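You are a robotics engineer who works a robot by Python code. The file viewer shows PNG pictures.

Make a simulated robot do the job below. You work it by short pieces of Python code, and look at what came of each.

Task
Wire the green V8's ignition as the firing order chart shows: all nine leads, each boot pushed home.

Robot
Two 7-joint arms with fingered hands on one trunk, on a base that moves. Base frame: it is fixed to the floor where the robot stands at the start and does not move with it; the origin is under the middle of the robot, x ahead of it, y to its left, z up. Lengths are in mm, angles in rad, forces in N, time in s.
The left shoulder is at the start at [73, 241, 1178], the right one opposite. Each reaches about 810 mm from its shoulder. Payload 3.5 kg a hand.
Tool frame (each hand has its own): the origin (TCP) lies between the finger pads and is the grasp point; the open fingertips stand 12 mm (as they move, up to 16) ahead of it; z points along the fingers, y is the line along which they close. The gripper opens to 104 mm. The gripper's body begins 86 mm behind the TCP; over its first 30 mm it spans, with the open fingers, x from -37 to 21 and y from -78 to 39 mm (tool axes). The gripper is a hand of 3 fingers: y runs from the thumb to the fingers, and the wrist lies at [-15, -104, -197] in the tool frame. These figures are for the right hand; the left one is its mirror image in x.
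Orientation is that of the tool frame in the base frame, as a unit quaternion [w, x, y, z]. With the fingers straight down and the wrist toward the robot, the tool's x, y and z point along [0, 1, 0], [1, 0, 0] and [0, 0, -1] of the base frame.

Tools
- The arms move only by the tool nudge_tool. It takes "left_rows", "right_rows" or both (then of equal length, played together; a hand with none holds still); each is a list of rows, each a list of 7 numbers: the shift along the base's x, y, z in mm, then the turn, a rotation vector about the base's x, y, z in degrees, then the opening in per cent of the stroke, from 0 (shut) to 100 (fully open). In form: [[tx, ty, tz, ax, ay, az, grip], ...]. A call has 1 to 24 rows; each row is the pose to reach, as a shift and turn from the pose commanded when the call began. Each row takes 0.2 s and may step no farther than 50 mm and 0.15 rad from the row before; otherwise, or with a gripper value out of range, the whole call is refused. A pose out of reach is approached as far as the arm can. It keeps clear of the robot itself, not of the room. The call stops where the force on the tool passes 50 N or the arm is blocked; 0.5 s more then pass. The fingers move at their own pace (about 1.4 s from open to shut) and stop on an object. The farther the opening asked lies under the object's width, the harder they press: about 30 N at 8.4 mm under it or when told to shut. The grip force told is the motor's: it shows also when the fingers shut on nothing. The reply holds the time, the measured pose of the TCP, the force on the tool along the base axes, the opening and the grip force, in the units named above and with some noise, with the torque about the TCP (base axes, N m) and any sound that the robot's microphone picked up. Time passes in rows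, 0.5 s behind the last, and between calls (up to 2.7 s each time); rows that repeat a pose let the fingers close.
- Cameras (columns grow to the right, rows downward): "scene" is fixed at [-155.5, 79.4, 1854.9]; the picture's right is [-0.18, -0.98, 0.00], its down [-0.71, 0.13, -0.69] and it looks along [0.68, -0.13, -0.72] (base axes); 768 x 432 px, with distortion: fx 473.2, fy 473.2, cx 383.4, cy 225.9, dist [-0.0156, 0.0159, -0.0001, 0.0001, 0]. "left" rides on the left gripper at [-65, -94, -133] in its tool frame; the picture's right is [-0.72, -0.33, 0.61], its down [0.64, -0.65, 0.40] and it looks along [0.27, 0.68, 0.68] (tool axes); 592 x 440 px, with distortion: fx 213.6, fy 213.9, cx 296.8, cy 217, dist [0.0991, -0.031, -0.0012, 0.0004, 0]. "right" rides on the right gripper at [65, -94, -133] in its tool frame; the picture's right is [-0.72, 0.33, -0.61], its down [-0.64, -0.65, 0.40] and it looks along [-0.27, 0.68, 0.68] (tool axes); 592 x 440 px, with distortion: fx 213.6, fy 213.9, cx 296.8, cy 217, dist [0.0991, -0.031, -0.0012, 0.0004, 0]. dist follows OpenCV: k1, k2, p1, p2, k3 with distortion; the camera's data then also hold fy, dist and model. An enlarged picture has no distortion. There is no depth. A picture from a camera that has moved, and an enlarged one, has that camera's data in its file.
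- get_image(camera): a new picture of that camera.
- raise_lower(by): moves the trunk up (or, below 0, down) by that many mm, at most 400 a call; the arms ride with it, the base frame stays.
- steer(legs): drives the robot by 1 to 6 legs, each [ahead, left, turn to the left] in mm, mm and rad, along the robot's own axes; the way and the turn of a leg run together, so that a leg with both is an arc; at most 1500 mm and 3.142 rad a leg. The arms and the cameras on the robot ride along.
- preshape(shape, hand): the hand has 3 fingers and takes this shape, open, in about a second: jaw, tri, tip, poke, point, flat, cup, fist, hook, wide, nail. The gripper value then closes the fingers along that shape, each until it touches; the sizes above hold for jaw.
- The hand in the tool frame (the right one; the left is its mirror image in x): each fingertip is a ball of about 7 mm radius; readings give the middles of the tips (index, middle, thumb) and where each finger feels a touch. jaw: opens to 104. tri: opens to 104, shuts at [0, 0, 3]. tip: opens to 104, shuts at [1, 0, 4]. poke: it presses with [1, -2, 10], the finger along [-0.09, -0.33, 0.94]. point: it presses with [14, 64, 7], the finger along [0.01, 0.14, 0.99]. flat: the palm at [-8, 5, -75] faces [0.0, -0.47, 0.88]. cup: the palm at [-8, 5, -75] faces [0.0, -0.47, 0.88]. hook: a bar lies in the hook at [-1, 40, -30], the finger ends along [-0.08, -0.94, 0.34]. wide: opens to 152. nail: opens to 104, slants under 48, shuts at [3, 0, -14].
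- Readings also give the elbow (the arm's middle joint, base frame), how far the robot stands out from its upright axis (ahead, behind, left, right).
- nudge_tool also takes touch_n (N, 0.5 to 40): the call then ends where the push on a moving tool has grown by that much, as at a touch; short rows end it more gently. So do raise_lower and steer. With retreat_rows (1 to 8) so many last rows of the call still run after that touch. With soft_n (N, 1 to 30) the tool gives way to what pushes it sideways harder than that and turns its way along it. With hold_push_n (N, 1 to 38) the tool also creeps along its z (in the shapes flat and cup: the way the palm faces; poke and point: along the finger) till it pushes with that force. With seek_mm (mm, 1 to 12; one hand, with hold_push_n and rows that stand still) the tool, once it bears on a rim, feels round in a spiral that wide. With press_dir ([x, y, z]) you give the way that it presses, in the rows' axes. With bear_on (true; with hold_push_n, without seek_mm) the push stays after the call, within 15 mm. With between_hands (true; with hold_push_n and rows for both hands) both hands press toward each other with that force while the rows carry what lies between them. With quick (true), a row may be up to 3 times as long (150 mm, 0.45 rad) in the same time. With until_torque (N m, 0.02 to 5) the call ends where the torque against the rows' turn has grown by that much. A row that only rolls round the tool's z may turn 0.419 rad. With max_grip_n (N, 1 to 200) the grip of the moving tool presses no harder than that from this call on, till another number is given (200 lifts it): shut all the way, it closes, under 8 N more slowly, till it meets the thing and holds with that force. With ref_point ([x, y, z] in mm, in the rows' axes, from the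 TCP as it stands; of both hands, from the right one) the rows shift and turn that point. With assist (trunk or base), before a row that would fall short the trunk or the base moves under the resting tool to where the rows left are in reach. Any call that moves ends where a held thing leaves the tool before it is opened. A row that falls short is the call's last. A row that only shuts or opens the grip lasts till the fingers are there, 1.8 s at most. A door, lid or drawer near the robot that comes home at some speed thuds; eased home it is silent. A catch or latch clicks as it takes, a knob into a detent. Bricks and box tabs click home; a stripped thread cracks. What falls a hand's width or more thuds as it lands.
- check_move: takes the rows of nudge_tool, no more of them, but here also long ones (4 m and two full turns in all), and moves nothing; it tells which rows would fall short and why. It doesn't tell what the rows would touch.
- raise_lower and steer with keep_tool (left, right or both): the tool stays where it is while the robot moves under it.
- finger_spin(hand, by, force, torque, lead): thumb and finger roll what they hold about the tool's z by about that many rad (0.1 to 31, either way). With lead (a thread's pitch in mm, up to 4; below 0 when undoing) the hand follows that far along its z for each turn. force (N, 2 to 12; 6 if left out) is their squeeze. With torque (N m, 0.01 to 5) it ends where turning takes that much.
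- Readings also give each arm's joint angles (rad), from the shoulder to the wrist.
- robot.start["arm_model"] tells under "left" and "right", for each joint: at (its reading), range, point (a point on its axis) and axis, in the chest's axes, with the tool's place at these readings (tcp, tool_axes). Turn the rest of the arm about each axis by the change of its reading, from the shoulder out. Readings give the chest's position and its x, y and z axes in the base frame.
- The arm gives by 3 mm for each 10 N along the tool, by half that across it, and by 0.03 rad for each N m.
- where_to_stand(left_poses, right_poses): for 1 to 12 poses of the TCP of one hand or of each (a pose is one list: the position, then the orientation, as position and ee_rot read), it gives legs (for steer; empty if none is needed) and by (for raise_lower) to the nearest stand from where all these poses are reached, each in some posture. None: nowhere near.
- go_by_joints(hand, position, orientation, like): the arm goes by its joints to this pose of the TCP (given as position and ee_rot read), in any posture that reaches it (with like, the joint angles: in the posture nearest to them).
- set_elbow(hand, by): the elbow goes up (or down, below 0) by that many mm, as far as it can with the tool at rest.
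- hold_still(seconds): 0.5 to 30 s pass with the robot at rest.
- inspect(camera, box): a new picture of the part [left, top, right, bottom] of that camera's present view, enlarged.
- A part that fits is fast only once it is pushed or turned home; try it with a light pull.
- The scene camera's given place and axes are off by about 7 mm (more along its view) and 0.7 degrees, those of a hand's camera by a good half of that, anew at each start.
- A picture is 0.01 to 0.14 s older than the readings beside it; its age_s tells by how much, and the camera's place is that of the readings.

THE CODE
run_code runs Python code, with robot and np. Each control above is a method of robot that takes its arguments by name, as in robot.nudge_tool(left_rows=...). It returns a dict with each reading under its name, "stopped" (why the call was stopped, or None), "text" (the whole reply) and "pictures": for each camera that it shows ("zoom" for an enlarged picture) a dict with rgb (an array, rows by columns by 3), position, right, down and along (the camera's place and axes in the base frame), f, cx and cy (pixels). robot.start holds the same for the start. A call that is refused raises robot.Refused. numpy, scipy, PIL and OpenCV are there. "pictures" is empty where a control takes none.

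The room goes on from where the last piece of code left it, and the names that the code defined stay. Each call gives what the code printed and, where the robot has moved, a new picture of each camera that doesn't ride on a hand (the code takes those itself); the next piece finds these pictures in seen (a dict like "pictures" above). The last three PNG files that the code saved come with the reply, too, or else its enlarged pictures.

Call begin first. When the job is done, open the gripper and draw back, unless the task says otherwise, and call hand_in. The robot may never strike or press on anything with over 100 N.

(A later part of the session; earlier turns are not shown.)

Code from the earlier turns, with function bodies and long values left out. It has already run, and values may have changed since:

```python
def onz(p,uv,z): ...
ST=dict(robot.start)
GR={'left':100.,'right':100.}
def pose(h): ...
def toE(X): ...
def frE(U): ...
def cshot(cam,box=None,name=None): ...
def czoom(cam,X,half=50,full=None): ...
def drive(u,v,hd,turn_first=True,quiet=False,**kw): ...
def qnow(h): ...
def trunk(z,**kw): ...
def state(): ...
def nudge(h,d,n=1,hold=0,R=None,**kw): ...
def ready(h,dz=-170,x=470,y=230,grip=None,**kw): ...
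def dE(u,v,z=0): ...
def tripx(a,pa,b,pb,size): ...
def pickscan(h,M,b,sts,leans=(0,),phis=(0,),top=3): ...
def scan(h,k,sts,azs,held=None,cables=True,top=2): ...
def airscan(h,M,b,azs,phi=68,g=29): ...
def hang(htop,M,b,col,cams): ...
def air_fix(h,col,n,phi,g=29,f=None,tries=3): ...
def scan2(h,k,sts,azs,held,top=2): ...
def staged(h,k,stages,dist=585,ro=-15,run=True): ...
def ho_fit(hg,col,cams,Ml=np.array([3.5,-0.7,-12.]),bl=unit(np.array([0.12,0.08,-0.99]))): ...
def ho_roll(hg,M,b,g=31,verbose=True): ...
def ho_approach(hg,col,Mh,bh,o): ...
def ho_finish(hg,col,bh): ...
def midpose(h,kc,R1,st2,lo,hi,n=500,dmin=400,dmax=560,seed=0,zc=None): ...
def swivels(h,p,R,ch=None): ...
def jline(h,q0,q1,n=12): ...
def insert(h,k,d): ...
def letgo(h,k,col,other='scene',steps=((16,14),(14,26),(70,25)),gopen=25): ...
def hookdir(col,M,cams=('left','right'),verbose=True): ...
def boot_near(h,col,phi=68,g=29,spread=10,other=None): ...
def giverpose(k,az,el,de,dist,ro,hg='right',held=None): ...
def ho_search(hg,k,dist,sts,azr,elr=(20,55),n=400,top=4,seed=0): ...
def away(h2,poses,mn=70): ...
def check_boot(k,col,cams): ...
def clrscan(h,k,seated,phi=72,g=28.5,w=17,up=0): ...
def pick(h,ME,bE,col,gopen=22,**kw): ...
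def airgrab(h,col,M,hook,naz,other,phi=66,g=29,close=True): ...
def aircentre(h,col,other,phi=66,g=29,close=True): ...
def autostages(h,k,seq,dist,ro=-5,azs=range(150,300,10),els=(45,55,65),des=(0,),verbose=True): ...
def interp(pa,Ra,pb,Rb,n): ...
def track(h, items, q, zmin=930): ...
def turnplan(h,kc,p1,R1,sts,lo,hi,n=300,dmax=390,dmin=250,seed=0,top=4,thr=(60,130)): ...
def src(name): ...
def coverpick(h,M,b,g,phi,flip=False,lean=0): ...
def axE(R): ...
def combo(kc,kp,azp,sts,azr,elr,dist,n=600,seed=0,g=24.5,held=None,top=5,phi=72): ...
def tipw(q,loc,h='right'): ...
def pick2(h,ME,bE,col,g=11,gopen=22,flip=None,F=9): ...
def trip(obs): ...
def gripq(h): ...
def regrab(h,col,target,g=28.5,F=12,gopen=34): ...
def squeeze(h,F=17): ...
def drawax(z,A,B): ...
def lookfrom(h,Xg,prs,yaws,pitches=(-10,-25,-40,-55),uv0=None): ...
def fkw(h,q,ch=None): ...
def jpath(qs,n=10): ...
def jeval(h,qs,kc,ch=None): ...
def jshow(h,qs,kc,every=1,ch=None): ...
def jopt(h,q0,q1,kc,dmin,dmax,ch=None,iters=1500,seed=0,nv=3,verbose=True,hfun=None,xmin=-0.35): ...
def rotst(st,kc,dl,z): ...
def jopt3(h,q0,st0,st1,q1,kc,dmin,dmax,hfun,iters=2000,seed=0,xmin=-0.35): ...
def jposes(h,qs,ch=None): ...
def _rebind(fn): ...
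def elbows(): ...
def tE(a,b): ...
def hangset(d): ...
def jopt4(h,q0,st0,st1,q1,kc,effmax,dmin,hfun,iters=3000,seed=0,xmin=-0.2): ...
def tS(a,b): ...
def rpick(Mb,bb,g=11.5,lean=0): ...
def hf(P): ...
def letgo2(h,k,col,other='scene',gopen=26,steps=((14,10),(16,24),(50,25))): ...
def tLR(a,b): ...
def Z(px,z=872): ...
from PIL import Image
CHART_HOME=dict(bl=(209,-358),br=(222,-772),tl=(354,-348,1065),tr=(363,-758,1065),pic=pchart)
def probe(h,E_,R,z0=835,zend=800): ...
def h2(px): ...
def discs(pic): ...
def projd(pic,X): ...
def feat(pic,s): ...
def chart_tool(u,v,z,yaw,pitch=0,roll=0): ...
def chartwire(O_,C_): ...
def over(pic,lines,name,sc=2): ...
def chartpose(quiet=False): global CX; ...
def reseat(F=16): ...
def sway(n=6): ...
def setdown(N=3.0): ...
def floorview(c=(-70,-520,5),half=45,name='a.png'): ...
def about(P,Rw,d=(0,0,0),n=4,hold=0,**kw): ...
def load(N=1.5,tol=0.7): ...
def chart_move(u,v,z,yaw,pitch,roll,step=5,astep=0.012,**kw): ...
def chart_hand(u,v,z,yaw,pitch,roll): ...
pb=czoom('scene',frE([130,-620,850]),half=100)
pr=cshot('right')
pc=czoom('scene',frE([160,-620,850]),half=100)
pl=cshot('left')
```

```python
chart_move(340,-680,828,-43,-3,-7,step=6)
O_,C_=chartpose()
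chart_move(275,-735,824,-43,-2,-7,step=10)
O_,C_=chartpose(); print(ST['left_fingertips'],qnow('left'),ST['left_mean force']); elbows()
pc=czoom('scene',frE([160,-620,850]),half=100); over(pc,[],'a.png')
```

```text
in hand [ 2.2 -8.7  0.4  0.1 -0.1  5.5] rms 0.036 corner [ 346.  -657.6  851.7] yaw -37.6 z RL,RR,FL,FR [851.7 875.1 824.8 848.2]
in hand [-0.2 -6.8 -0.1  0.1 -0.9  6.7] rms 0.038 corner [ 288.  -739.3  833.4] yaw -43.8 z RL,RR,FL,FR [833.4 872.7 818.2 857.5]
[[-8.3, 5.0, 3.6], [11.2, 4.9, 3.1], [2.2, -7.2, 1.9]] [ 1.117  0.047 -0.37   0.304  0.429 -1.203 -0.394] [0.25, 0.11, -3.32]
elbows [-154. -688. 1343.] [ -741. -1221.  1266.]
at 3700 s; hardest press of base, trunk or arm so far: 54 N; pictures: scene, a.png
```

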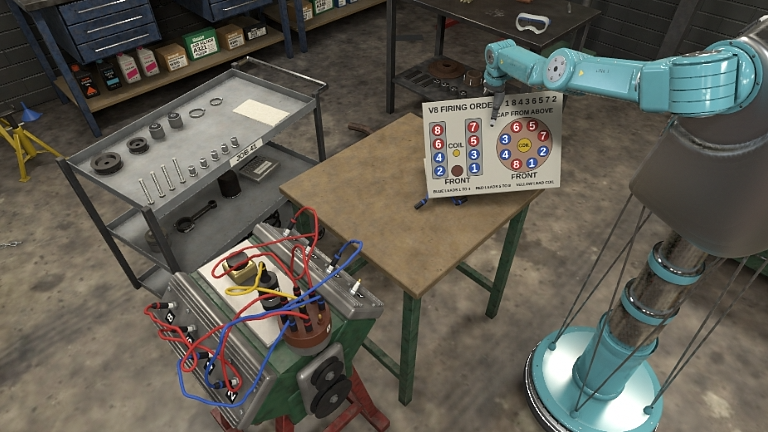

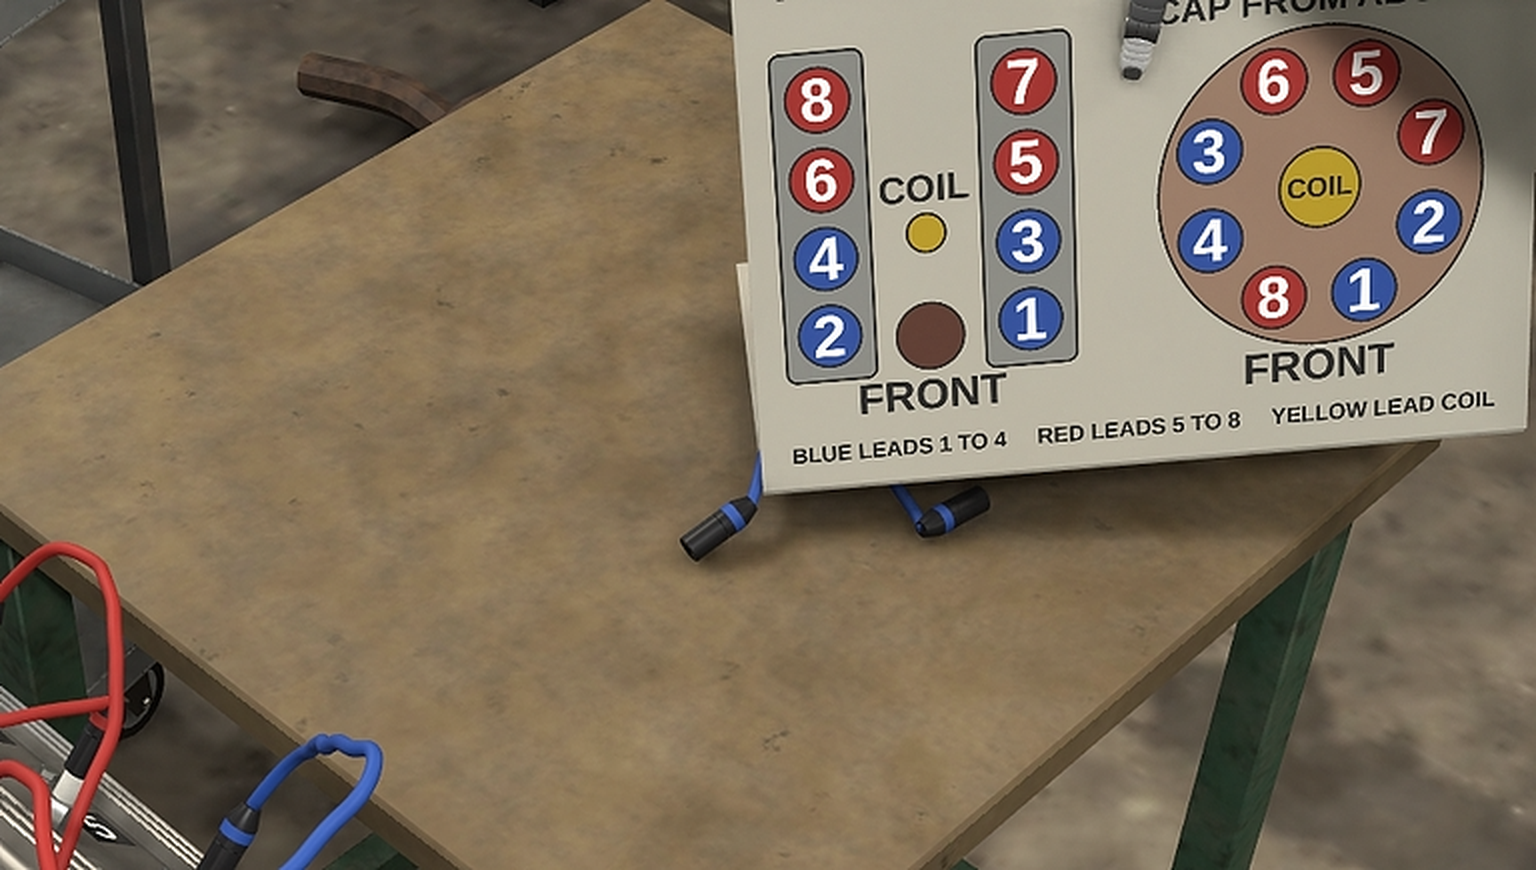

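```python
trunk(1370,keep_tool='left')
drive(-540,-900,-22,keep_tool='left')
O_,C_=chartpose()
chart_move(235,-800,818,-35,-3,-9,step=12)
O_,C_=chartpose(); print(ST['left_fingertips'],qnow('left'),ST['left_mean force']); elbows()
pc=czoom('scene',frE([140,-700,850]),half=100); over(pc,[],'a.png')
```

```text
* left_touch [[-7.7, 0.4, 4.0], [7.6, 1.0, 4.6], [1.0, -1.3, 1.2]]
  * hardest press of base, trunk or arm so far 54 N
  * stops so far 2, the hardest at 52 N
stance [-540.979 -900.62   -21.884] stop None t 3705.0 [('left_touch', [[-8.0, -0.1, 3.7], [9.4, 1.1, 3.7], [0.9, -1.7, 1.7]]), ('hardest press of base, trunk or arm so far', '54 N'), ('stops so far', '2, the hardest at 52 N')]
in hand [-1.3 -8.3  3.7 -0.  -0.3  5.4] rms 0.044 corner [ 283.9 -755.4  826. ] yaw -46.1 z RL,RR,FL,FR [826.  887.5 807.6 869.2]
in hand [-3.4 -5.7  1.3  0.5 -0.7  6.2] rms 0.040 corner [ 247.4 -791.9  833.2] yaw -34.4 z RL,RR,FL,FR [833.2 872.6 815.8 855.2]
[[-9.3, 5.0, 3.7], [8.9, 5.2, 4.9], [1.2, -6.9, 1.5]] [ 0.97   0.194 -0.372  0.984  0.438 -1.688 -0.045] [0.49, -0.46, -2.47]
elbows [-164. -745. 1214.] [ -746. -1320.  1180.]
at 3709 s; hardest press of base, trunk or arm so far: 54 N; pictures: scene, a.png
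```

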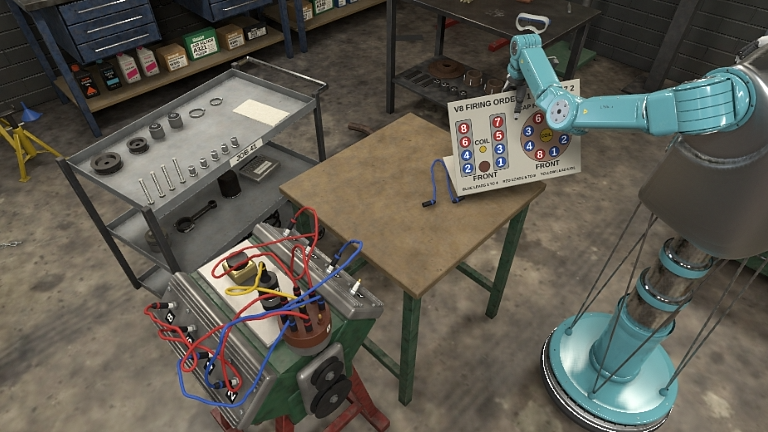

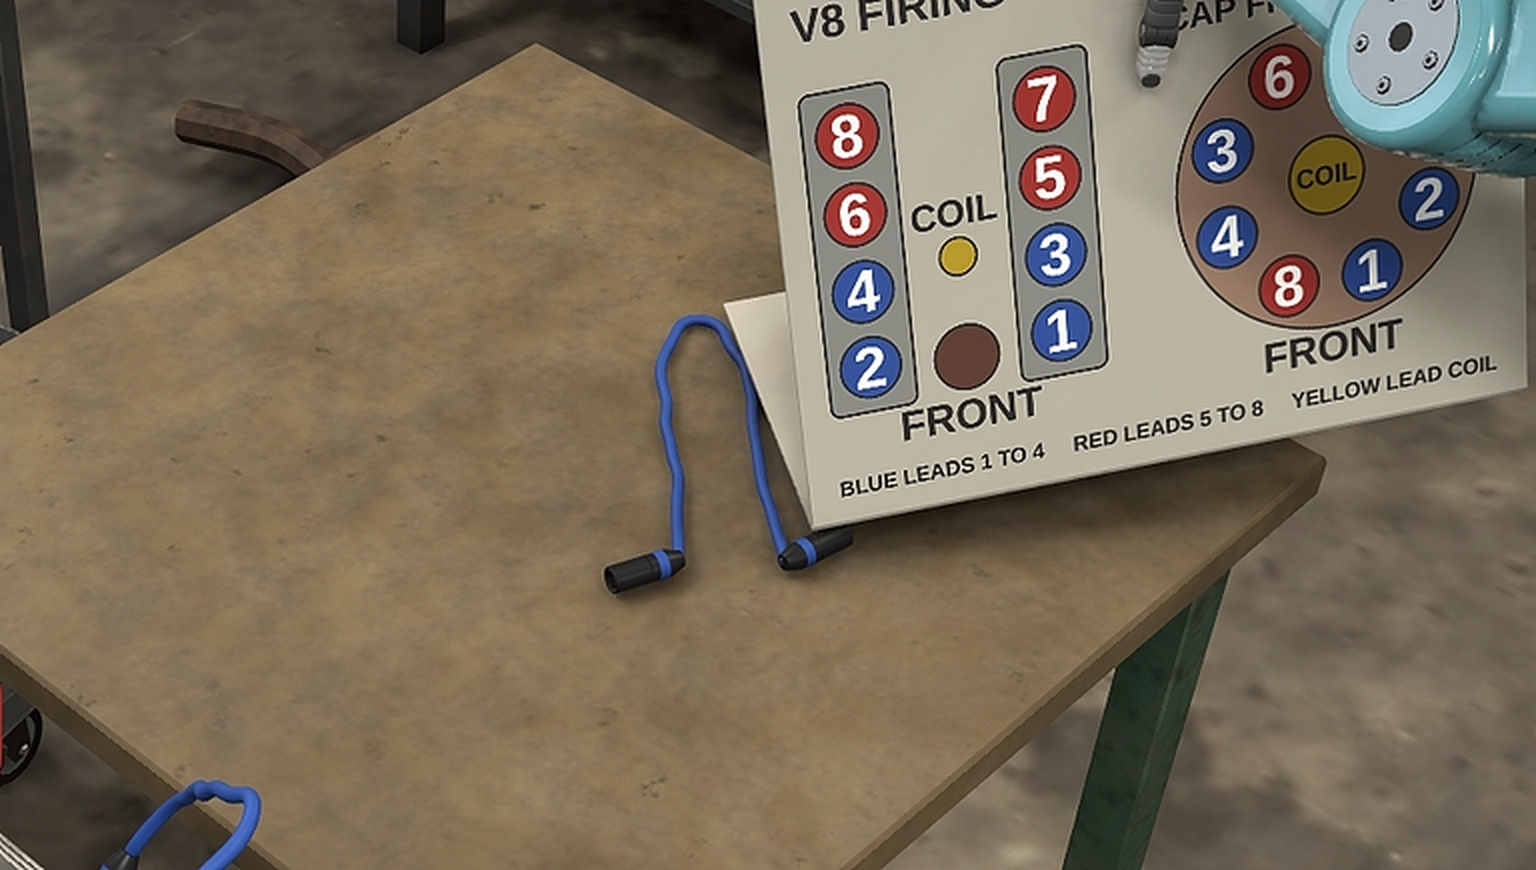

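```python
for n,px in dict(apex=(697,320),A=(612,580),An=(682,560),B=(850,540),Bn=(785,557)).items(): print(n,toE(onz(pc,h2(px),806)).round())
chart_move(230,-820,950,-30,-4,-2,step=12)
drive(-540,-1300,-22); drive(100,-1290,10,turn_first=False)
O_,C_=chartpose(); state(); elbows()
```

```text
apex [ 272. -800.  806.]
A [ 150. -585.  806.]
An [ 134. -625.  806.]
B [  77. -705.  806.]
Bn [  94. -668.  806.]
stance [ -537.714 -1299.96    -21.769] stop None t 3715.1 [('left_touch', [[-8.0, 1.0, 3.5], [8.8, 1.2, 4.6], [1.2, -1.7, 1.7]]), ('hardest press of base, trunk or arm so far', '54 N'), ('stops so far', '2, the hardest at 52 N')]
stance [  108.285 -1283.719    10.145] stop None t 3720.3 [('left_touch', [[-8.0, 1.4, 4.6], [9.1, 0.9, 3.9], [0.6, -1.9, 1.5]]), ('hardest press of base, trunk or arm so far', '54 N'), ('stops so far', '2, the hardest at 52 N')]
in hand [-3.5 -6.2  2.4  1.  -0.6  5.7] rms 0.038 corner [ 724.8 -811.4  946.1] yaw 1.3 z RL,RR,FL,FR [946.1 968.5 931.8 954.2]
t 3720 stance [  108. -1284.    10.] chest z 1370.2
  L E [  636.6 -1014.4  1146.7] F [-0.6, -0.3, -2.3] w 0.0 gf 15.1 q [ 1.3   0.21 -0.8   0.93  0.78 -1.78  0.29]
  R E [  503.  -1623.1  1169.7] F [0.3, -0.4, 0.2] w 24.7 gf 0.0 q [-0.39  0.77  0.87  2.29  1.43 -1.35 -0.31]
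elbows [ 378. -951. 1297.] [  159. -1747.  1176.]
at 3720 s; hardest press of base, trunk or arm so far: 54 N; pictures: scene
```

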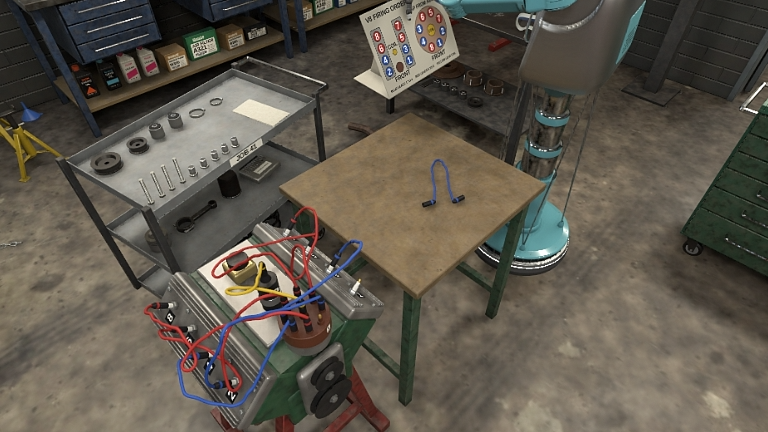

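```python
chart_move(600,-700,965,1.5,-4,-3,step=14)
drive(125,-1240,10)
chart_move(478,-381,900,1.5,-4,0,step=14)
chart_move(478,-381,826,1.5,-4,0,step=8)
O_,C_=chartpose(); print(qnow('left'))
r=nudge('left',[0,0,-25],n=20,touch_n=3.5); print(r['stopped']); load(1.0)
O_,C_=chartpose()
pc=czoom('scene',frE([260,-620,850]),half=100); over(pc,[],'a.png')
```

```text
stance [  123.627 -1244.158    10.145] stop None t 3725.0 [('left_touch', [[-8.4, 3.4, 4.2], [8.9, 0.9, 4.3], [1.5, -1.8, 1.9]]), ('hardest press of base, trunk or arm so far', '54 N'), ('stops so far', '2, the hardest at 52 N')]
in hand [-2.9 -5.9  0.6  1.  -0.7  6.5] rms 0.027 corner [ 481.8 -386.2  820.7] yaw 1.3 z RL,RR,FL,FR [820.7 834.7 804.3 818.3]
[ 0.757  1.299 -0.904  1.21   1.433 -1.182 -0.344]
stopped in row 18 (left hand): the force on the tool changed by as much as was asked; the commanded pose now lies on the row's line, as far along as the tool got
load 0.5 [0.0, -0.31, -2.08] 996.8
in hand [ 1.9 -4.   0.4  0.1 -0.4  6.2] rms 0.022 corner [ 467.2 -381.7  800.2] yaw 0.5 z RL,RR,FL,FR [800.2 800.1 799.9 799.8]
at 3738 s; hardest press of base, trunk or arm so far: 54 N; pictures: scene, a.png
```

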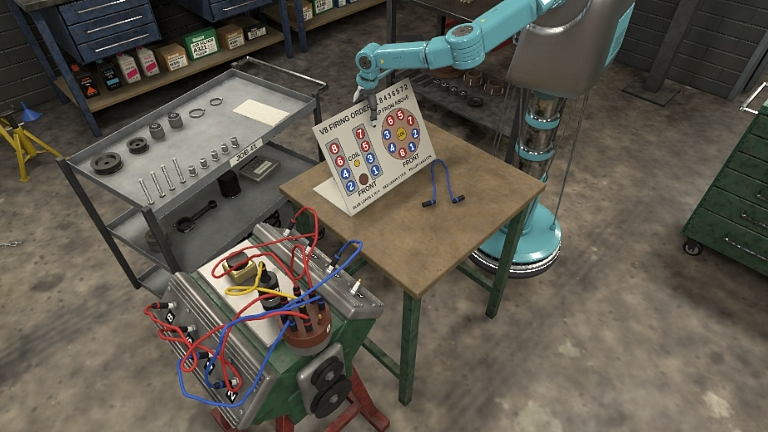

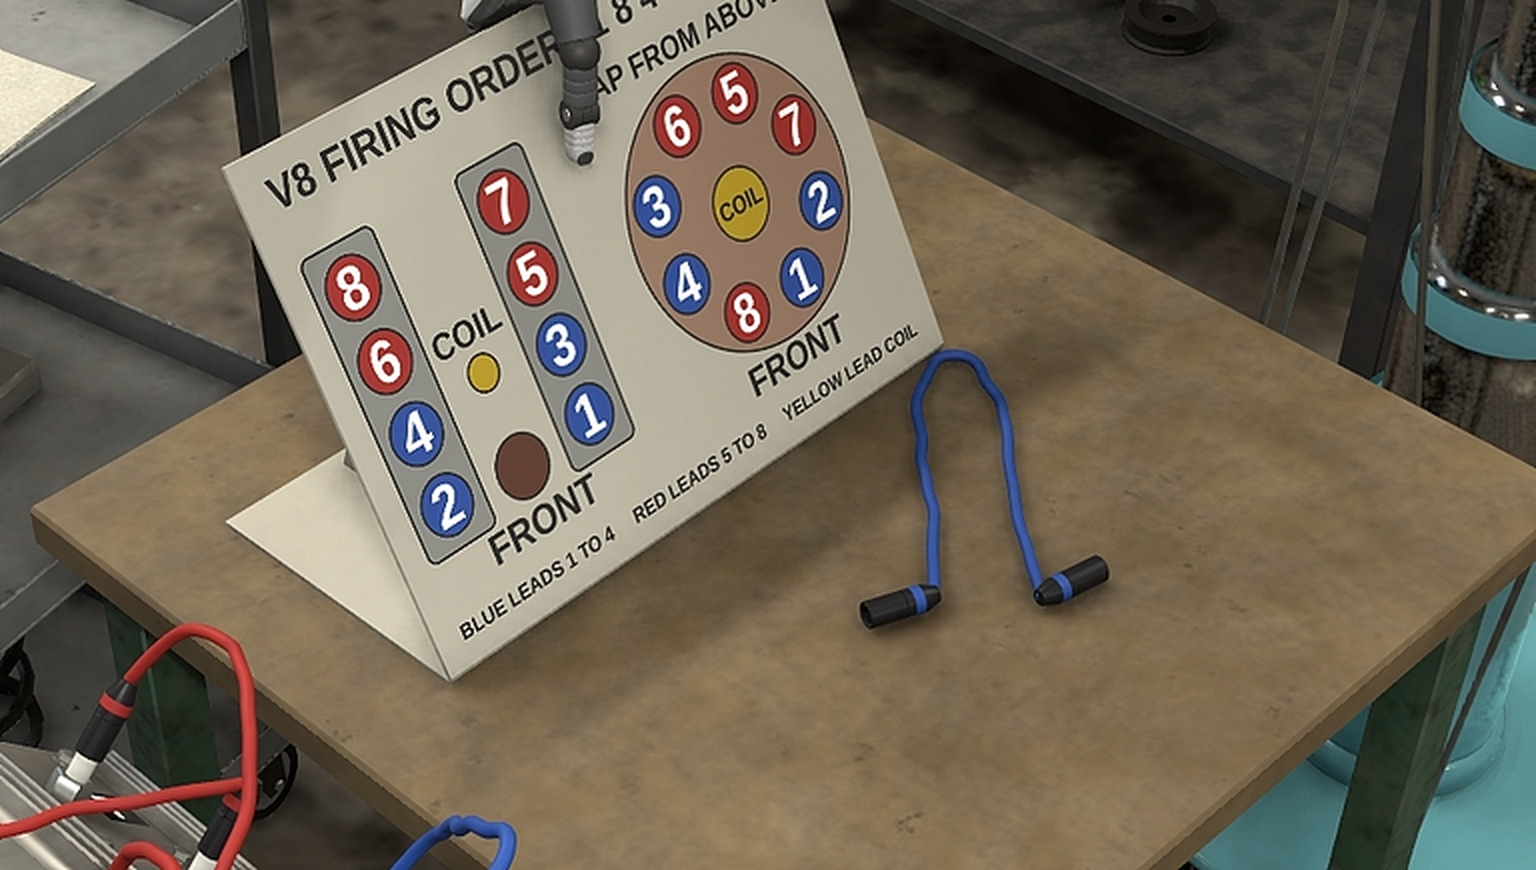

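```python
r=nudge('left',dE(0,0,2.5),n=2)
r=nudge('left',dE(-55,1,0),n=16,hold=2,touch_n=8); print(r['stopped'],ST['left_mean force'])
O_,C_=chartpose()
pc=czoom('scene',frE([260,-620,850]),half=100); over(pc,[],'a.png')
```

```text
None [0.39, 0.73, -0.54]
in hand [ 0.9 -5.2 -1.8 -0.8 -1.   6.3] rms 0.021 corner [ 406.7 -379.3  804.5] yaw 3.1 z RL,RR,FL,FR [804.5 805.8 800.8 802.1]
at 3743 s; hardest press of base, trunk or arm so far: 54 N; pictures: scene, a.png
```

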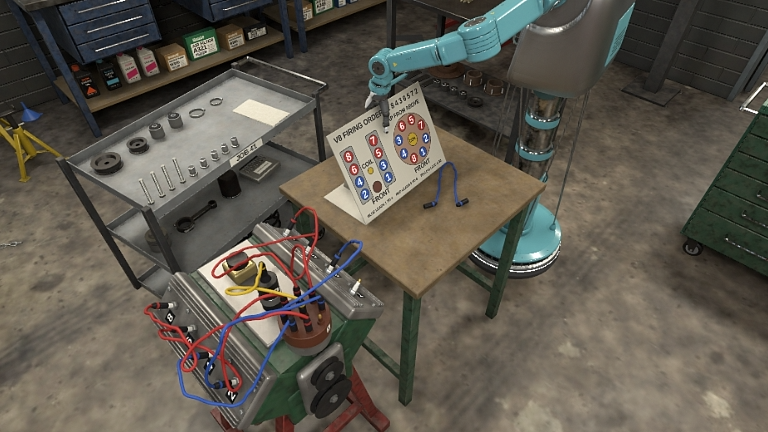

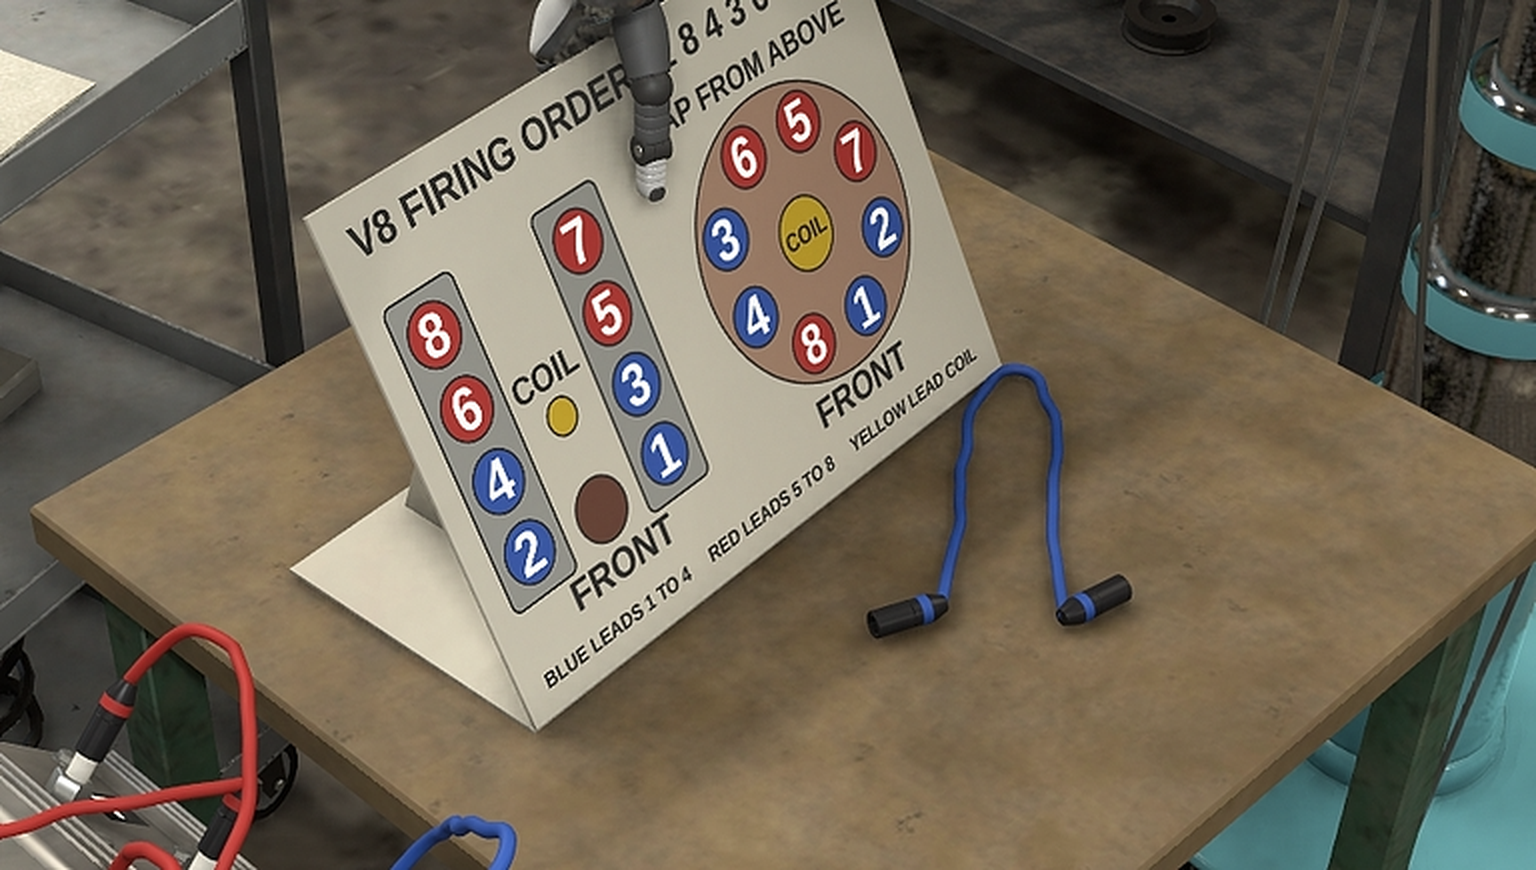

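```python
nudge('left',dE(3,0,-1.5),n=3,hold=2)
GR['left']=14; nudge('left',[0,0,0],n=1,hold=4)
GR['left']=30; nudge('left',[0,0,0],n=1,hold=3)
O_,C_=chartpose()
p,R=pose('left'); r=nudge('left',R@[0,0,-125],n=10,touch_n=2.5); print(r['stopped'],ST['left_fingertips'])
nudge('left',dE(-60,-120,40),n=5)
p2_=robot.inspect(camera='scene',box=[300,70,480,240])['pictures']['zoom']
a=CHART_HOME['pic']['rgb'].astype(float).mean(2); b=p2_['rgb'].astype(float).mean(2)
Image.fromarray(np.dstack([a,b,b]).astype('uint8')).resize((1536,870),Image.LANCZOS).save('a.png')
state()
```

```text
in hand [ 1.9 -5.6 -2.1  0.2 -0.9  6.7] rms 0.027 corner [ 404.9 -378.9  800.5] yaw 3.3 z RL,RR,FL,FR [800.5 801.5 800.4 801.4]
None [[-9.6, 22.4, 3.1], [7.7, 21.6, 4.7], [0.0, -23.0, 3.5]]
t 3755 stance [  124. -1244.    10.] chest z 1371.8
  L E [ 335.8 -720.8 1146.4] F [0.4, 0.1, -0.4] w 27.9 gf 0.0 q [ 0.75  1.72 -0.8   2.02  1.56 -1.3   0.16]
  R E [  519.1 -1579.4  1170.5] F [0.0, 0.4, 0.2] w 24.7 gf 0.0 q [-0.39  0.77  0.87  2.29  1.42 -1.35 -0.32]
at 3755 s; hardest press of base, trunk or arm so far: 54 N; pictures: scene, a.png
```

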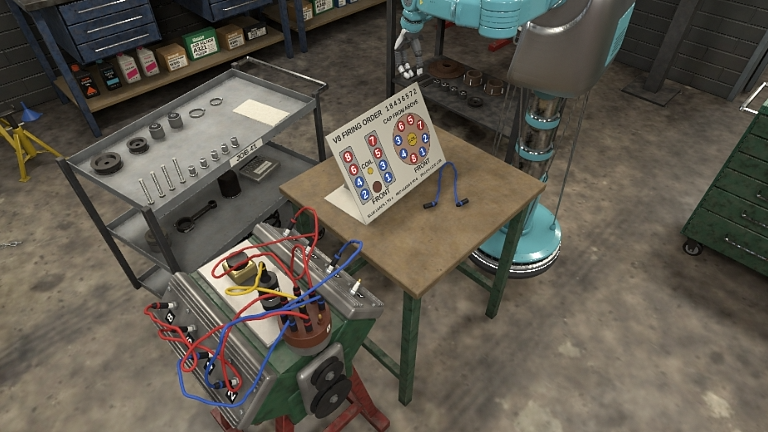

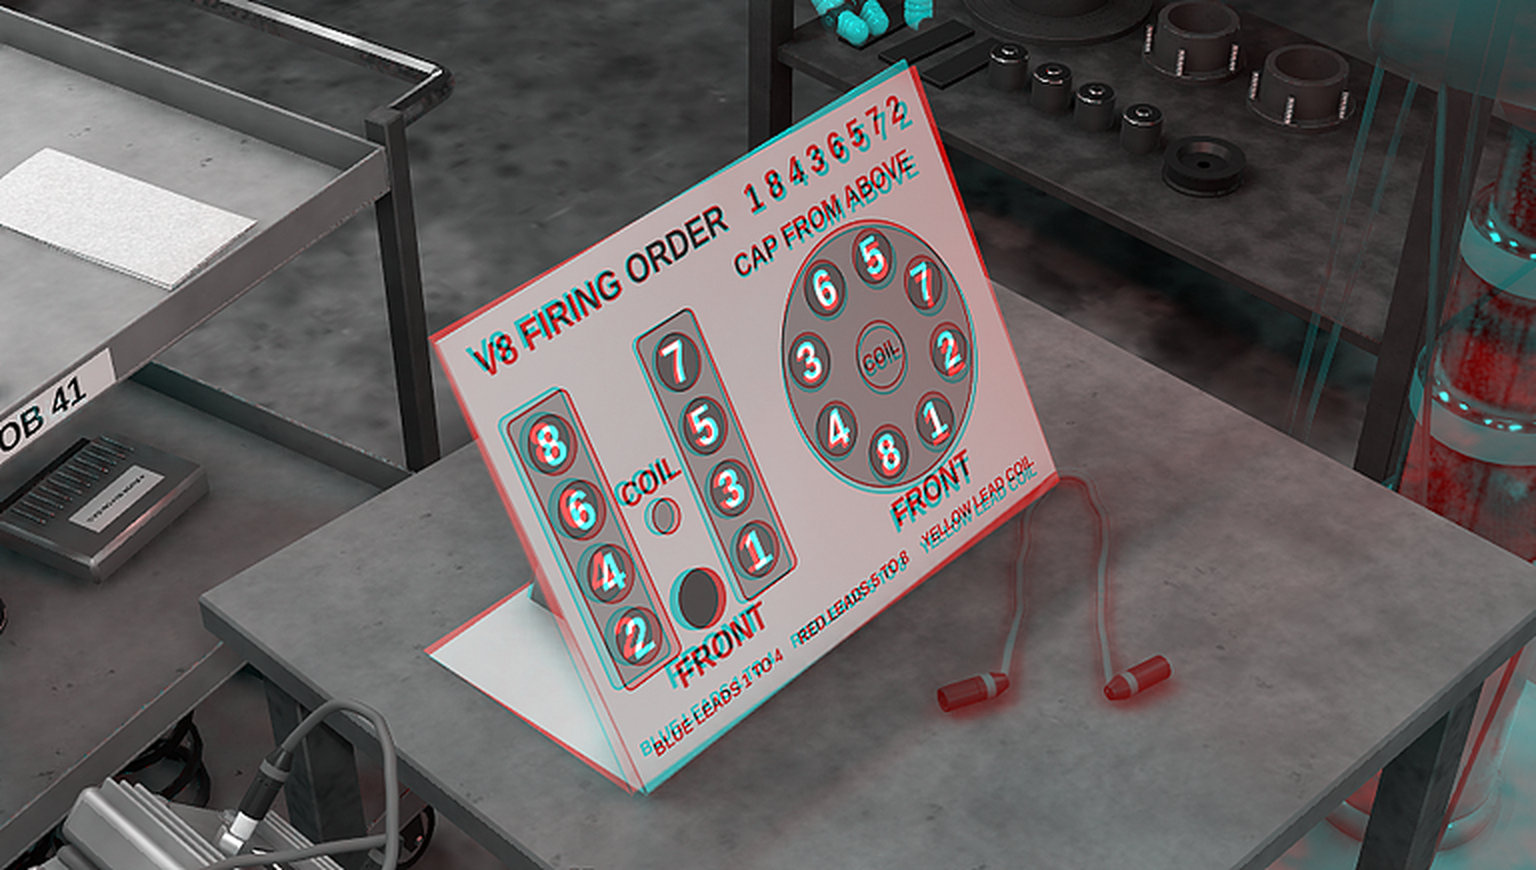

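```python
trunk(1465); ready('left'); ready('right')
drive(60,-1380,10); drive(-620,-1330,0); drive(-620,-560,0)
state()
for n in ['pick2','airpose','regrab','boot_near']: print(src(n))
```

```text
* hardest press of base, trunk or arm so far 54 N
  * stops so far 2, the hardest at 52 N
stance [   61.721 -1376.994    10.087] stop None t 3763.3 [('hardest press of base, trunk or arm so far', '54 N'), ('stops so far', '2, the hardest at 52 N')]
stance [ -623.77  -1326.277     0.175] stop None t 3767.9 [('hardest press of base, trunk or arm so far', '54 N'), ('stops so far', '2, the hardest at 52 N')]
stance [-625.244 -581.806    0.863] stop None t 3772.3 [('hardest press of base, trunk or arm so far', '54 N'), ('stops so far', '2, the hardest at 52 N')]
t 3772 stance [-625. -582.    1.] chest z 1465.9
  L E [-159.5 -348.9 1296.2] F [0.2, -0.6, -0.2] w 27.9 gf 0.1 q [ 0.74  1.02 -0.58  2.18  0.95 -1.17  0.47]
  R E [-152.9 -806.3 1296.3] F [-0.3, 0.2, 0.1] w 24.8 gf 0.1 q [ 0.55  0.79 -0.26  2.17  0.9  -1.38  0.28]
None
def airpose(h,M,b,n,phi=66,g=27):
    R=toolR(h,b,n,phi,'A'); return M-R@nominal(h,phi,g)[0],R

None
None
at 3772 s; hardest press of base, trunk or arm so far: 54 N; pictures: scene
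```

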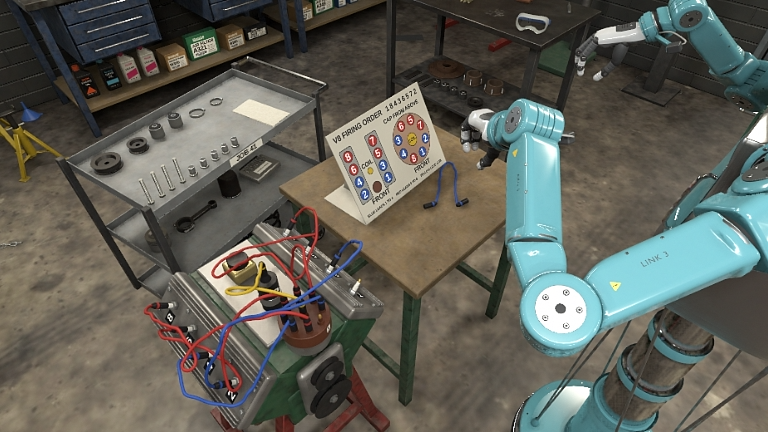

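```python
for n in ['inspose','align','insert','letgo2','inhand3']: print(src(n))
```

```text
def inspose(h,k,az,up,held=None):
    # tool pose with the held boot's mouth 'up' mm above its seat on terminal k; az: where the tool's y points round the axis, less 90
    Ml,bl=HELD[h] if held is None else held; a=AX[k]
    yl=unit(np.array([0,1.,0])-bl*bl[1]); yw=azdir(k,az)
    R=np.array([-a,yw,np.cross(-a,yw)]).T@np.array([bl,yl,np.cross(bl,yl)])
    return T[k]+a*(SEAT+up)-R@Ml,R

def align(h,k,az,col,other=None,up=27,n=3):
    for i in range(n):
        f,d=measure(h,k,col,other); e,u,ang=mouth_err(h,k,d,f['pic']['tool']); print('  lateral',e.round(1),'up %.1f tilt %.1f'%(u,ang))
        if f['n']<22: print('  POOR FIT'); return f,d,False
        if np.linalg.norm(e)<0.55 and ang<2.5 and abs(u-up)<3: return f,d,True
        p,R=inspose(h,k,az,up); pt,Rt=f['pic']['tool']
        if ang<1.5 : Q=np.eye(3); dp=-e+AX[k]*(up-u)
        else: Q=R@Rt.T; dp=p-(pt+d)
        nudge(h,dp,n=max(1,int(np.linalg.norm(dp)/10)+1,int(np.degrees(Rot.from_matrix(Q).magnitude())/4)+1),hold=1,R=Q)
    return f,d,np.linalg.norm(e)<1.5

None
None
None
at 3772 s; hardest press of base, trunk or arm so far: 54 N; pictures: none, as the robot has not moved
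```

```python
for n in ['combo','autostages','staged','ho_fit']: print(src(n))
```

```text
None
None
None
None
at 3772 s; hardest press of base, trunk or arm so far: 54 N; pictures: none, as the robot has not moved
```

```python
for n in ['ho_roll','ho_approach','air_centre','ho_finish','jopt4']: print(src(n))
```

```text
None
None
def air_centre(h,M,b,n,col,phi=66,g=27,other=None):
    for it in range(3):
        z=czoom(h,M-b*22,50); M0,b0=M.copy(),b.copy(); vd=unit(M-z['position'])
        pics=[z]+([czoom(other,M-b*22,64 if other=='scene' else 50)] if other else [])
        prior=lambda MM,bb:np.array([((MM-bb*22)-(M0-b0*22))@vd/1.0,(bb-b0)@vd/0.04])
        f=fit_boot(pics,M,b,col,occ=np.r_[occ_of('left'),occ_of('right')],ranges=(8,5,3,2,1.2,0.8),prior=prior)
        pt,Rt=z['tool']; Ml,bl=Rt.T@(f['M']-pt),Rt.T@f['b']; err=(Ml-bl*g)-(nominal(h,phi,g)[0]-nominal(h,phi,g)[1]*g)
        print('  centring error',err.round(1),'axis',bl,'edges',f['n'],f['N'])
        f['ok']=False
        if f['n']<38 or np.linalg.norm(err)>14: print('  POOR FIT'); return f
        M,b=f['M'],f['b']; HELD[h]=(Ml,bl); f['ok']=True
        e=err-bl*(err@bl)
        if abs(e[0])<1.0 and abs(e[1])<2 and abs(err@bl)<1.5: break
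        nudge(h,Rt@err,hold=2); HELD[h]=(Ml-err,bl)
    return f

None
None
at 3772 s; hardest press of base, trunk or arm so far: 54 N; pictures: none, as the robot has not moved
```

```python
import linecache
ks=[k for k in linecache.cache.keys() if k.startswith('<')]
print(len(ks),ks[:3],ks[-3:])
cells={k:''.join(linecache.cache[k][2]) for k in ks}
idx=[i for i,k in enumerate(ks) if 'pick2(' in cells[k]]; print(idx)
i0=[i for i in idx if i<len(ks)-4][-1]
for i in range(i0-1,i0+7): print('#####',i); print(cells[ks[i]][:900])
```

```text
0 [] []
[]
Traceback (most recent call last):
  File "code631", line 6, in <module>
    i0=[i for i in idx if i<len(ks)-4][-1]
       ~~~~~~~~~~~~~~~~~~~~~~~~~~~~~~~^^^^
IndexError: list index out of range
at 3772 s; hardest press of base, trunk or arm so far: 54 N; pictures: none, as the robot has not moved
```

```python
ks=sorted([k for k in linecache.cache.keys() if k.startswith('code')],key=lambda k:int(k[4:]))
print(len(ks),ks[:3],ks[-3:])
cells={int(k[4:]):''.join(linecache.cache[k][2]) for k in ks}
idx=[i for i in cells if 'pick2(' in cells[i]]; print(idx)
i0=[i for i in idx if i<600][-1]
for i in range(i0-1,i0+7):
    if i in cells: print('#####',i); print(cells[i][:800])
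```

```text
633 ['code0', 'code1', 'code2'] ['code630', 'code631', 'code632']
[333, 468, 469, 631, 632]
##### 468
ready('left',dz=-40,x=420,y=400)
ok,fa=pick2('right',(83,-483),(0.17,0.985),'blue',g=11.5)
print(ok); state()
##### 469
drive(-435,-420,0,turn_first=False)
trunk(1310)
ok,fa=pick2('right',(83,-487),(0.17,0.985),'blue',g=11.5)
print(ok); state()
##### 470
p,R=pose('right')
r=goto('right',frE([70,-540,930]),R,step=15,quiet=True,max_grip_n=8)
r=goto('right',frE([60,-570,1100]),R,step=20,quiet=True); print(ST['right_grip_width'],ST['right_touch'])
trunk(1465); state()
Rt_=Rz(np.degrees(EA))@Rz(25)@Ry(-15)@Rd
for yaw in (0,25,50,75):
  for pit in (-15,-30):
    pt_,Rt_=rob2w([470,-130,1560],Rz(yaw)@Ry(pit)@Rd); s=ik('right',pt_,Rt_,like=qnow('right'))
    print(yaw,pit,None if s is None else (round(s['score'],2),s['q'].round(1)))
print(axE(R))
##### 471
pt_,Rt_=rob2w([480,-140,1560],Rz(25)@Ry(-20)@Rd); s=ik('right',pt_,Rt_,like=qnow('right'))
go('right',pt_,Rt_,q=s['q'],step=14,astep=0.05)
robot.hold_still(seconds=3); 
state()
zs=cshot('scene',[380,0,560,135])
pr=robot.get_image(camera='right')['pictures']['right']; Image.fromarray(pr['rgb']).save('b.png')
##### 472
ps=seen['scene']
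X=trip([(ps,(428,132)),(pr,(153,381))]); print(toE(X))
f=fit2(X,'blue',('scene','right')); print(toE(f['M']),axE(np.c_[f['b'],f['b'],f['b']])[0],f['n'],f['N'])
Kk=trip([(ps,(486,74)),(pr,(123,437))]); print('kink',toE(Kk))
print(src('airscan')); print(src('airpose')); print(inspect.signature(aircentre),inspect.signature(boot_near))
##### 473
for zz in (1050,1100,1150): print(toE(onz(ps,(428,132),zz)).round(0),toE(onz(pr,(153,381),zz)).round(0))
p,R=rob2w([430,90,1230],Rz(-50)@Ry(-20)@Rd); s=ik('left',p,R,like=qnow('left')); print(s['score'],s['q'],toE(p))
go('left',p,R,q=s['q'])
pl=robot.get_image(camera='left')['pictures']['left']; Image.fromarray(pl['rgb']).resize((1184,880)).save('a.png')
##### 474
X=trip([(pl,(344,200)),(pr,(153,381))]); X2=trip([(pl,(344,200)),(ps,(428,132))]); print(toE(X),toE(X2))
f=fit2(X,'blue',('left','right')); M=f['M']; b=f['b']
print('kink',toE(trip([(pl,(329,44)),(ps,(486,74))])), toE(trip([(pl,(329,44)),(pr,(123,437))])))
hk=hookdir('blue',M); print(hk)
airscan('left',M,b,range(-60,120,15))
##### 475
for yaw in (-40,-20,75,90,105):
  best=[]
  for x in (380,430,480):
    for y in (-160,-100,-40):
      for z in (1520,1560):
        for pit in (-15,-30):
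          pt_,Rt_=rob2w([x,y,z],Rz(yaw)@Ry(pit)@Rd); s=ik('right',pt_,Rt_)
          if s is not None: best.append((round(s['score'],2),x,y,z,pit,s['q'].round(1).tolist()))
  best.sort(reverse=True); print(yaw,best[:2])
for naz in (-75,-60,-45,-30,45,60,75,90):
    p,R=airpose('left',frE([20,-430,1080]),np.array([0,0,-1.]),azn(naz),68,27); s=ik('left',p,R)
    print(naz,None if s is None else (round(s['score'],2),s['q'].round(1)))
at 3772 s; hardest press of base, trunk or arm so far: 54 N; pictures: none, as the robot has not moved
```

```python
for i in range(476,488):
    print('#####',i); print(cells[i][:520])
```

```text
##### 476
pt_,Rt_=rob2w([430,-110,1530],Rz(100)@Ry(-25)@Rd); s=ik('right',pt_,Rt_); print(s['score'],s['q'])
go('right',pt_,Rt_,q=s['q'],step=10,astep=0.045)
robot.hold_still(seconds=5); state()
pl=robot.get_image(camera='left')['pictures']['left']; Image.fromarray(pl['rgb']).resize((1184,880)).save('a.png')
pr=robot.get_image(camera='right')['pictures']['right']; Image.fromarray(pr['rgb']).resize((1184,880)).save('b.png')
##### 477
ps=seen['scene']
X=trip([(pl,(388,264)),(pr,(139,396))]); X2=trip([(pl,(388,264)),(ps,(424,184))]); print(toE(X),toE(X2))
f=fit2(X,'blue',('left','right')); M=f['M']; b=f['b']
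_=hookdir('blue',M)
print('kink',toE(trip([(pl,(338,76)),(ps,(477,88))])))
airscan('left',M,np.array([0,0,-1.]),range(-75,15,15))
##### 478
nudge('right',[0,0,40],n=5)
M=M+[0,0,40]; b=unit(np.array([0,0,-1.])); naz=-45; n=azn(naz)
p,R=airpose('left',M,b,n,68,26)
CABLES['hang']=np.r_[np.linspace(M,frE([-3,-541,1323]),20),np.linspace(frE([-3,-541,1323]),pose('right')[0],20)]
s=ik('left',p-n*75+[0,0,10],R,like=np.array([1,0.1,-1.2,0.8,1.7,-1.2,-2.1])); print(s['score'],s['q'])
go('left',p-n*75+[0,0,10],R,q=s['q'],grip=46)
CABLES.pop('hang')
robot.hold_still(seconds=3)
f=fit2(M,'blue',('left','right')); M=f['M']; b=f['b']
pl=robot.get_image(camera='left')[
##### 479
M=frE([47.7,-445,1071.7])
pt,Rt=pose('left')
nudge('left',Rt@[25,-14,0],n=3,hold=2)
pl=robot.get_image(camera='left')['pictures']['left']; Image.fromarray(pl['rgb']).resize((1184,880)).save('a.png')
pt,Rt=pose('left'); print(Rt.T@(M-pt))
##### 480
pr2=dict(pr); pr2['position']=np.array(pr['position'])+[0,0,40]
Xa=trip([(pl,(288,267)),(pr2,(139,396))]); print(toE(Xa))
o1=np.array(pl['position']); d1=ray(pl,(288,267)); d1=d1[1] if isinstance(d1,tuple) else d1
A=frE([33.6,-432.6,1093.9]); Bv=unit(frE([83.4,-475.1,1018.6])-A); d1=unit(d1)
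t=np.linalg.lstsq(np.c_[d1,-Bv],A-o1,rcond=None)[0]; print(toE(o1+d1*t[0]),toE(A+Bv*t[1]))
M=o1+d1*t[0]; print(Rt.T@(M-pt))
##### 481
M=frE([31,-432,1097]); nm=nominal('left',68,26); e=Rt.T@(M-pt)-nm[0]; print(e)
nudge('left',Rt@[0,e[1],e[2]],n=2)
nudge('left',Rt@[e[0],0,0],n=4,hold=4)
pt,Rt=bestpose('left'); HELD['left']=(Rt.T@(M-pt),Rt.T@np.array([0,0,-1.]))
fb=boot_near('left','blue',68,26,other=None)
print(fb.get('err'),fb.get('n'),fb.get('poor'))
##### 482
r=regrab('left','blue',(-2.4,0,-2.1),g=26)
print(gripq('left'),HELD['left'],ST['left_fingertips'])
squeeze('left',15)
state()
##### 483
r=regrab('left','blue',(-0.8,0,-1.8),g=27)
print(gripq('left'),HELD['left'],ST['left_fingertips'],ST['right_touch'],ST['right_grip_width'])
##### 484
squeeze('left',14)
k='c2'
for a in range(230,330,10):
    p,R=inspose('left',k,a,0); p2,R2=inspose('left',k,a,30)
    print(a,np.round(handclr('left',p,R),1),np.round(handclr('left',p,R,w=24),1),np.round(handclr('left',p2,R2),1),'x',axE(R)[0])
print(axE(pose('left')[1])[0])
##### 485
best=[]
for yaw in (-25,-10,5):
  for x in (380,430,480):
    for y in (-60,0,60,120):
      for z in (1520,1560):
        for pit in (-15,-30):
          pt_,Rt_=rob2w([x,y,z],Rz(yaw)@Ry(pit)@Rd); s=ik('right',pt_,Rt_)
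          if s is None: continue
          Mb=pt_+Rz(yaw-100)@dE(34,102,0)+[0,0,-472]
          for naz in (60,75):
            p,R=airpose('left',Mb,np.array([0,0,-1.]),azn(naz),68,27); s2=ik('left',p,R); s3=ik('left',p-azn(naz)*70,R)
            if s2 is None or s3 is None: continue
            be
##### 486
pt,Rt=pose('left')
goto('left',pt,Rt,grip=46,hold=3,quiet=True)
goto('left',pt-azn(-45)*90+[0,0,20],Rt,step=15,quiet=True)
CABLES['hang']=np.r_[np.linspace(frE([27,-432,1099]),frE([-3,-541,1323]),20),np.linspace(frE([-3,-541,1323]),pose('right')[0],20)]
ready('left',dz=-170,x=400,y=330)
CABLES.pop('hang')
pt_,Rt_=rob2w([390,50,1560],Rz(-10)@Ry(-15)@Rd); s=ik('right',pt_,Rt_); print(s['score'],s['q'])
go('right',pt_,Rt_,q=s['q'],step=10,astep=0.045)
robot.hold_still(seconds=4); state()
pl=robot.get_image(camera='lef
##### 487
ps=seen['scene']
X=trip([(pl,(487,149)),(pr,(153,353))]); X2=trip([(pl,(487,149)),(pr,(153,353)),(ps,(422,180))]); print(toE(X),toE(X2))
print('kink',toE(trip([(pr,(103,405)),(ps,(449,139))])))
print(ST['right_touch'],ST['right_fingertips'])
f=ho_fit('right','blue',('right',),Ml=np.array([-1,0.,-9]),bl=np.array([0,0,-1.]))
M=X; airscan('left',M,np.array([0,0,-1.]),range(45,100,10))
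at 3772 s; hardest press of base, trunk or arm so far: 54 N; pictures: none, as the robot has not moved
```

```python
print(cells[315][-500:])
for i in list(range(316,326)):
    print('#####',i); print(cells[i][:600])
```

```text
a=armclr('left',s1,ch)))
    out=[o for o in out if o['cl']>45 and o['ca']>40]
    out.sort(key=lambda o:-o['sc'])
    for o in out[:top]: print('%.2f'%o['sc'],o['st'],np.round([o[x] for x in ('a','e','de','ro','rr','c','ang','cl','ca')]),np.round(o['qg'],1),np.round(o['qr'],1),np.round(toE(o['pg'])))
    return out
sts=[(u,v,hd,z) for u in (-400,-440) for v in (-620,-540,-460,-380) for hd in (-10,5,20,35) for z in (1240,1290,1340)]
out=combo('c3','p3',272,sts,(250,295),(15,50),440,n=2500,top=8)
##### 316
print(src('ready'))
r=upd(robot.raise_lower(by=1255-ST['chest position'][2],keep_tool='right'))
hg=(np.array([2.,0.5,-5.]),unit(np.array([0.2,0.05,-0.97])))
st2=(-405,-590,13)
pg,Rg=giverpose('c3',257,31,-6,440,18,held=hg); print(toE(pg),axE(Rg))
p0,R0=pose('right'); print(toE(p0),axE(R0))
zc=ST['chest position'][2]
for t in (0.3,0.5,0.7,1):
    pm,Rm=interp(p0,R0,pg,Rg,10)[int(t*10)-1]
    print(t,np.round(toE(pm)),round(np.linalg.norm(pm-frE(btop('c3')))),[None if s is None else (round(float(s['score']),2),np.round(s['q'],1).tolist()) for s in (ik('right',pm,Rm,chest_at(*stance(),zc),like=qn
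##### 317
pm,Rm=interp(p0,R0,pg,Rg,10)[4]; pm=pm+dE(20,-10,20)
path=polypath('right',[(pm,Rm)],step=20,astep=0.07); print(chk('right',path)[:30] if isinstance(chk('right',path),str) else '')
r=runpath('right',path); print(r['right_grip_width'],notes(r))
ready('left',dz=110,x=500,y=300,grip=46)
state()
r=drive(*st2,turn_first=False,keep_tool='right')
path=polypath('right',[(pg,Rg)],step=20,astep=0.07); c=chk('right',path); print(c)
r=runpath('right',path,hold=2); print(r['right_grip_width'],notes(r))
state()
a=cshot('right'); b=cshot('left'); Image.fromarray(np.hstack([b['rgb'],a['rgb']])).save('a.png')
##### 318
print(ST['right_touch'])
f=ho_fit('right','blue',('right',),np.array([-3.,0.3,-3.]),unit(np.array([-0.45,0.05,-0.9])))
z=czoom('right',bestpose('right')[0],60); z2=czoom('left',bestpose('right')[0],80)
sheet(f['ims']+[Image.fromarray(z['rgb']),Image.fromarray(z2['rgb'])],'a.png',cols=3,size=(560,440))
##### 319
f=ho_fit('right','blue',('right','left'),np.array([-1.5,0.3,-4.5]),unit(np.array([-0.3,0.12,-0.95])))
Mh,bh=f['M'],f['b']
o=ho_roll('right',Mh,bh,g=25)
A=btop('c3'); B=toE(Mh-45*bh); bE_=(toE(Mh+bh*100)-toE(Mh))/100
pics=[cshot(c) for c in ('right','scene')]
init=np.array([A,A+[-15,-40,25],[-70,-150,1070],B-bE_*70,B])
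S=snake(pics,'blue',init)
sheet([drawcab(p,[S]) for p in pics]+f['ims'],'a.png',cols=4,size=(480,360))
print(src('air_approach'))
##### 320
CABLES['up']=resample(np.array([frE(x) for x in [A,[-7,0,1014],[-38,-103,1025],[-52,-165,1050],[-62,-215,1120],B]]),26)
f=ho_approach('right','blue',Mh,bh,o)
f=air_centre('left',f['M'],f['b'],o[4],'blue',68,25,other='right')
state(); print(ST['right_touch'],ST['left_touch'])
pl,Rl=bestpose('left'); pr,Rr=bestpose('right'); print('hh',hh_clr('right',pr,Rr,'left',pl,Rl,10), tipgap('right',pr,Rr,'left',pl,Rl))
##### 321
CABLES.pop('up',None)
HELD['left']=nominal('left',68,25)
k='p3'; az=278
p1,R1=inspose('left',k,az,50); p1=p1+dE(0,5,15)
stc=tuple(np.r_[stance(),ST['chest position'][2]])
out=turnplan('left','c3',p1,R1,[stc],(0,-300,1000),(140,-180,1180),n=500,dmax=345,thr=(50,110),top=6)
for o_ in out[:3]:
    path=polypath('left',[(o_[4],o_[5]),(p1,R1)],step=20,astep=0.1)
    print(len(path),pathclr2('left',path)); cabletrace('left',path,'c3',every=5)

##### 322
o_=out[1]
ok=ho_finish('right','blue',bh)
print(ST['left_grip_width'],ST['left_touch'],HELD['left'])
if ST['left_grip_width']>5 and ST['right_grip_width']>20:
    p,R=pose('right'); goto('right',p+dE(20,-170,90),R,quiet=True,step=40)
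    r=nudge('left',[0,0,0],hold=1,max_grip_n=16); print('w',r['left_grip_width'],r['left_grip_force'],ST['left_touch'])
    path=polypath('left',[(o_[4],o_[5])],step=20,astep=0.1); print(pathclr2('left',path))
    r=runpath('left',path); print(notes(r),'w',r['left_grip_width'],r['left_grip_force'],ST['left_touch'])
    f=inhand3('left','blue',ranges=(7,4,2,1.2,0.8
##### 323
p1,R1=inspose('left',k,az,34)
r=goto('left',p1,R1,quiet=True,step=10,astep=0.06,hold=1)
f,d,ok=align('left',k,az,'blue','scene')
print(ok,d,ST['left_grip_width'])
if ok:
    snap,up,F0=insert('left',k,d)
##### 324
f,d,ok=align('left',k,az,'blue','scene',n=2)
print(ok,d,ST['left_grip_width'])
snap,up,F0=insert('left',k,d)
##### 325
r=letgo('left',k,'blue','scene')
print(SEATED); state()
z1=czoom('scene',frE([60,-100,930]),half=100); a=cshot('left')
sheet([Image.fromarray(z1['rgb']),Image.fromarray(a['rgb'])],'a.png',cols=2,size=(800,560))
at 3772 s; hardest press of base, trunk or arm so far: 54 N; pictures: none, as the robot has not moved
```

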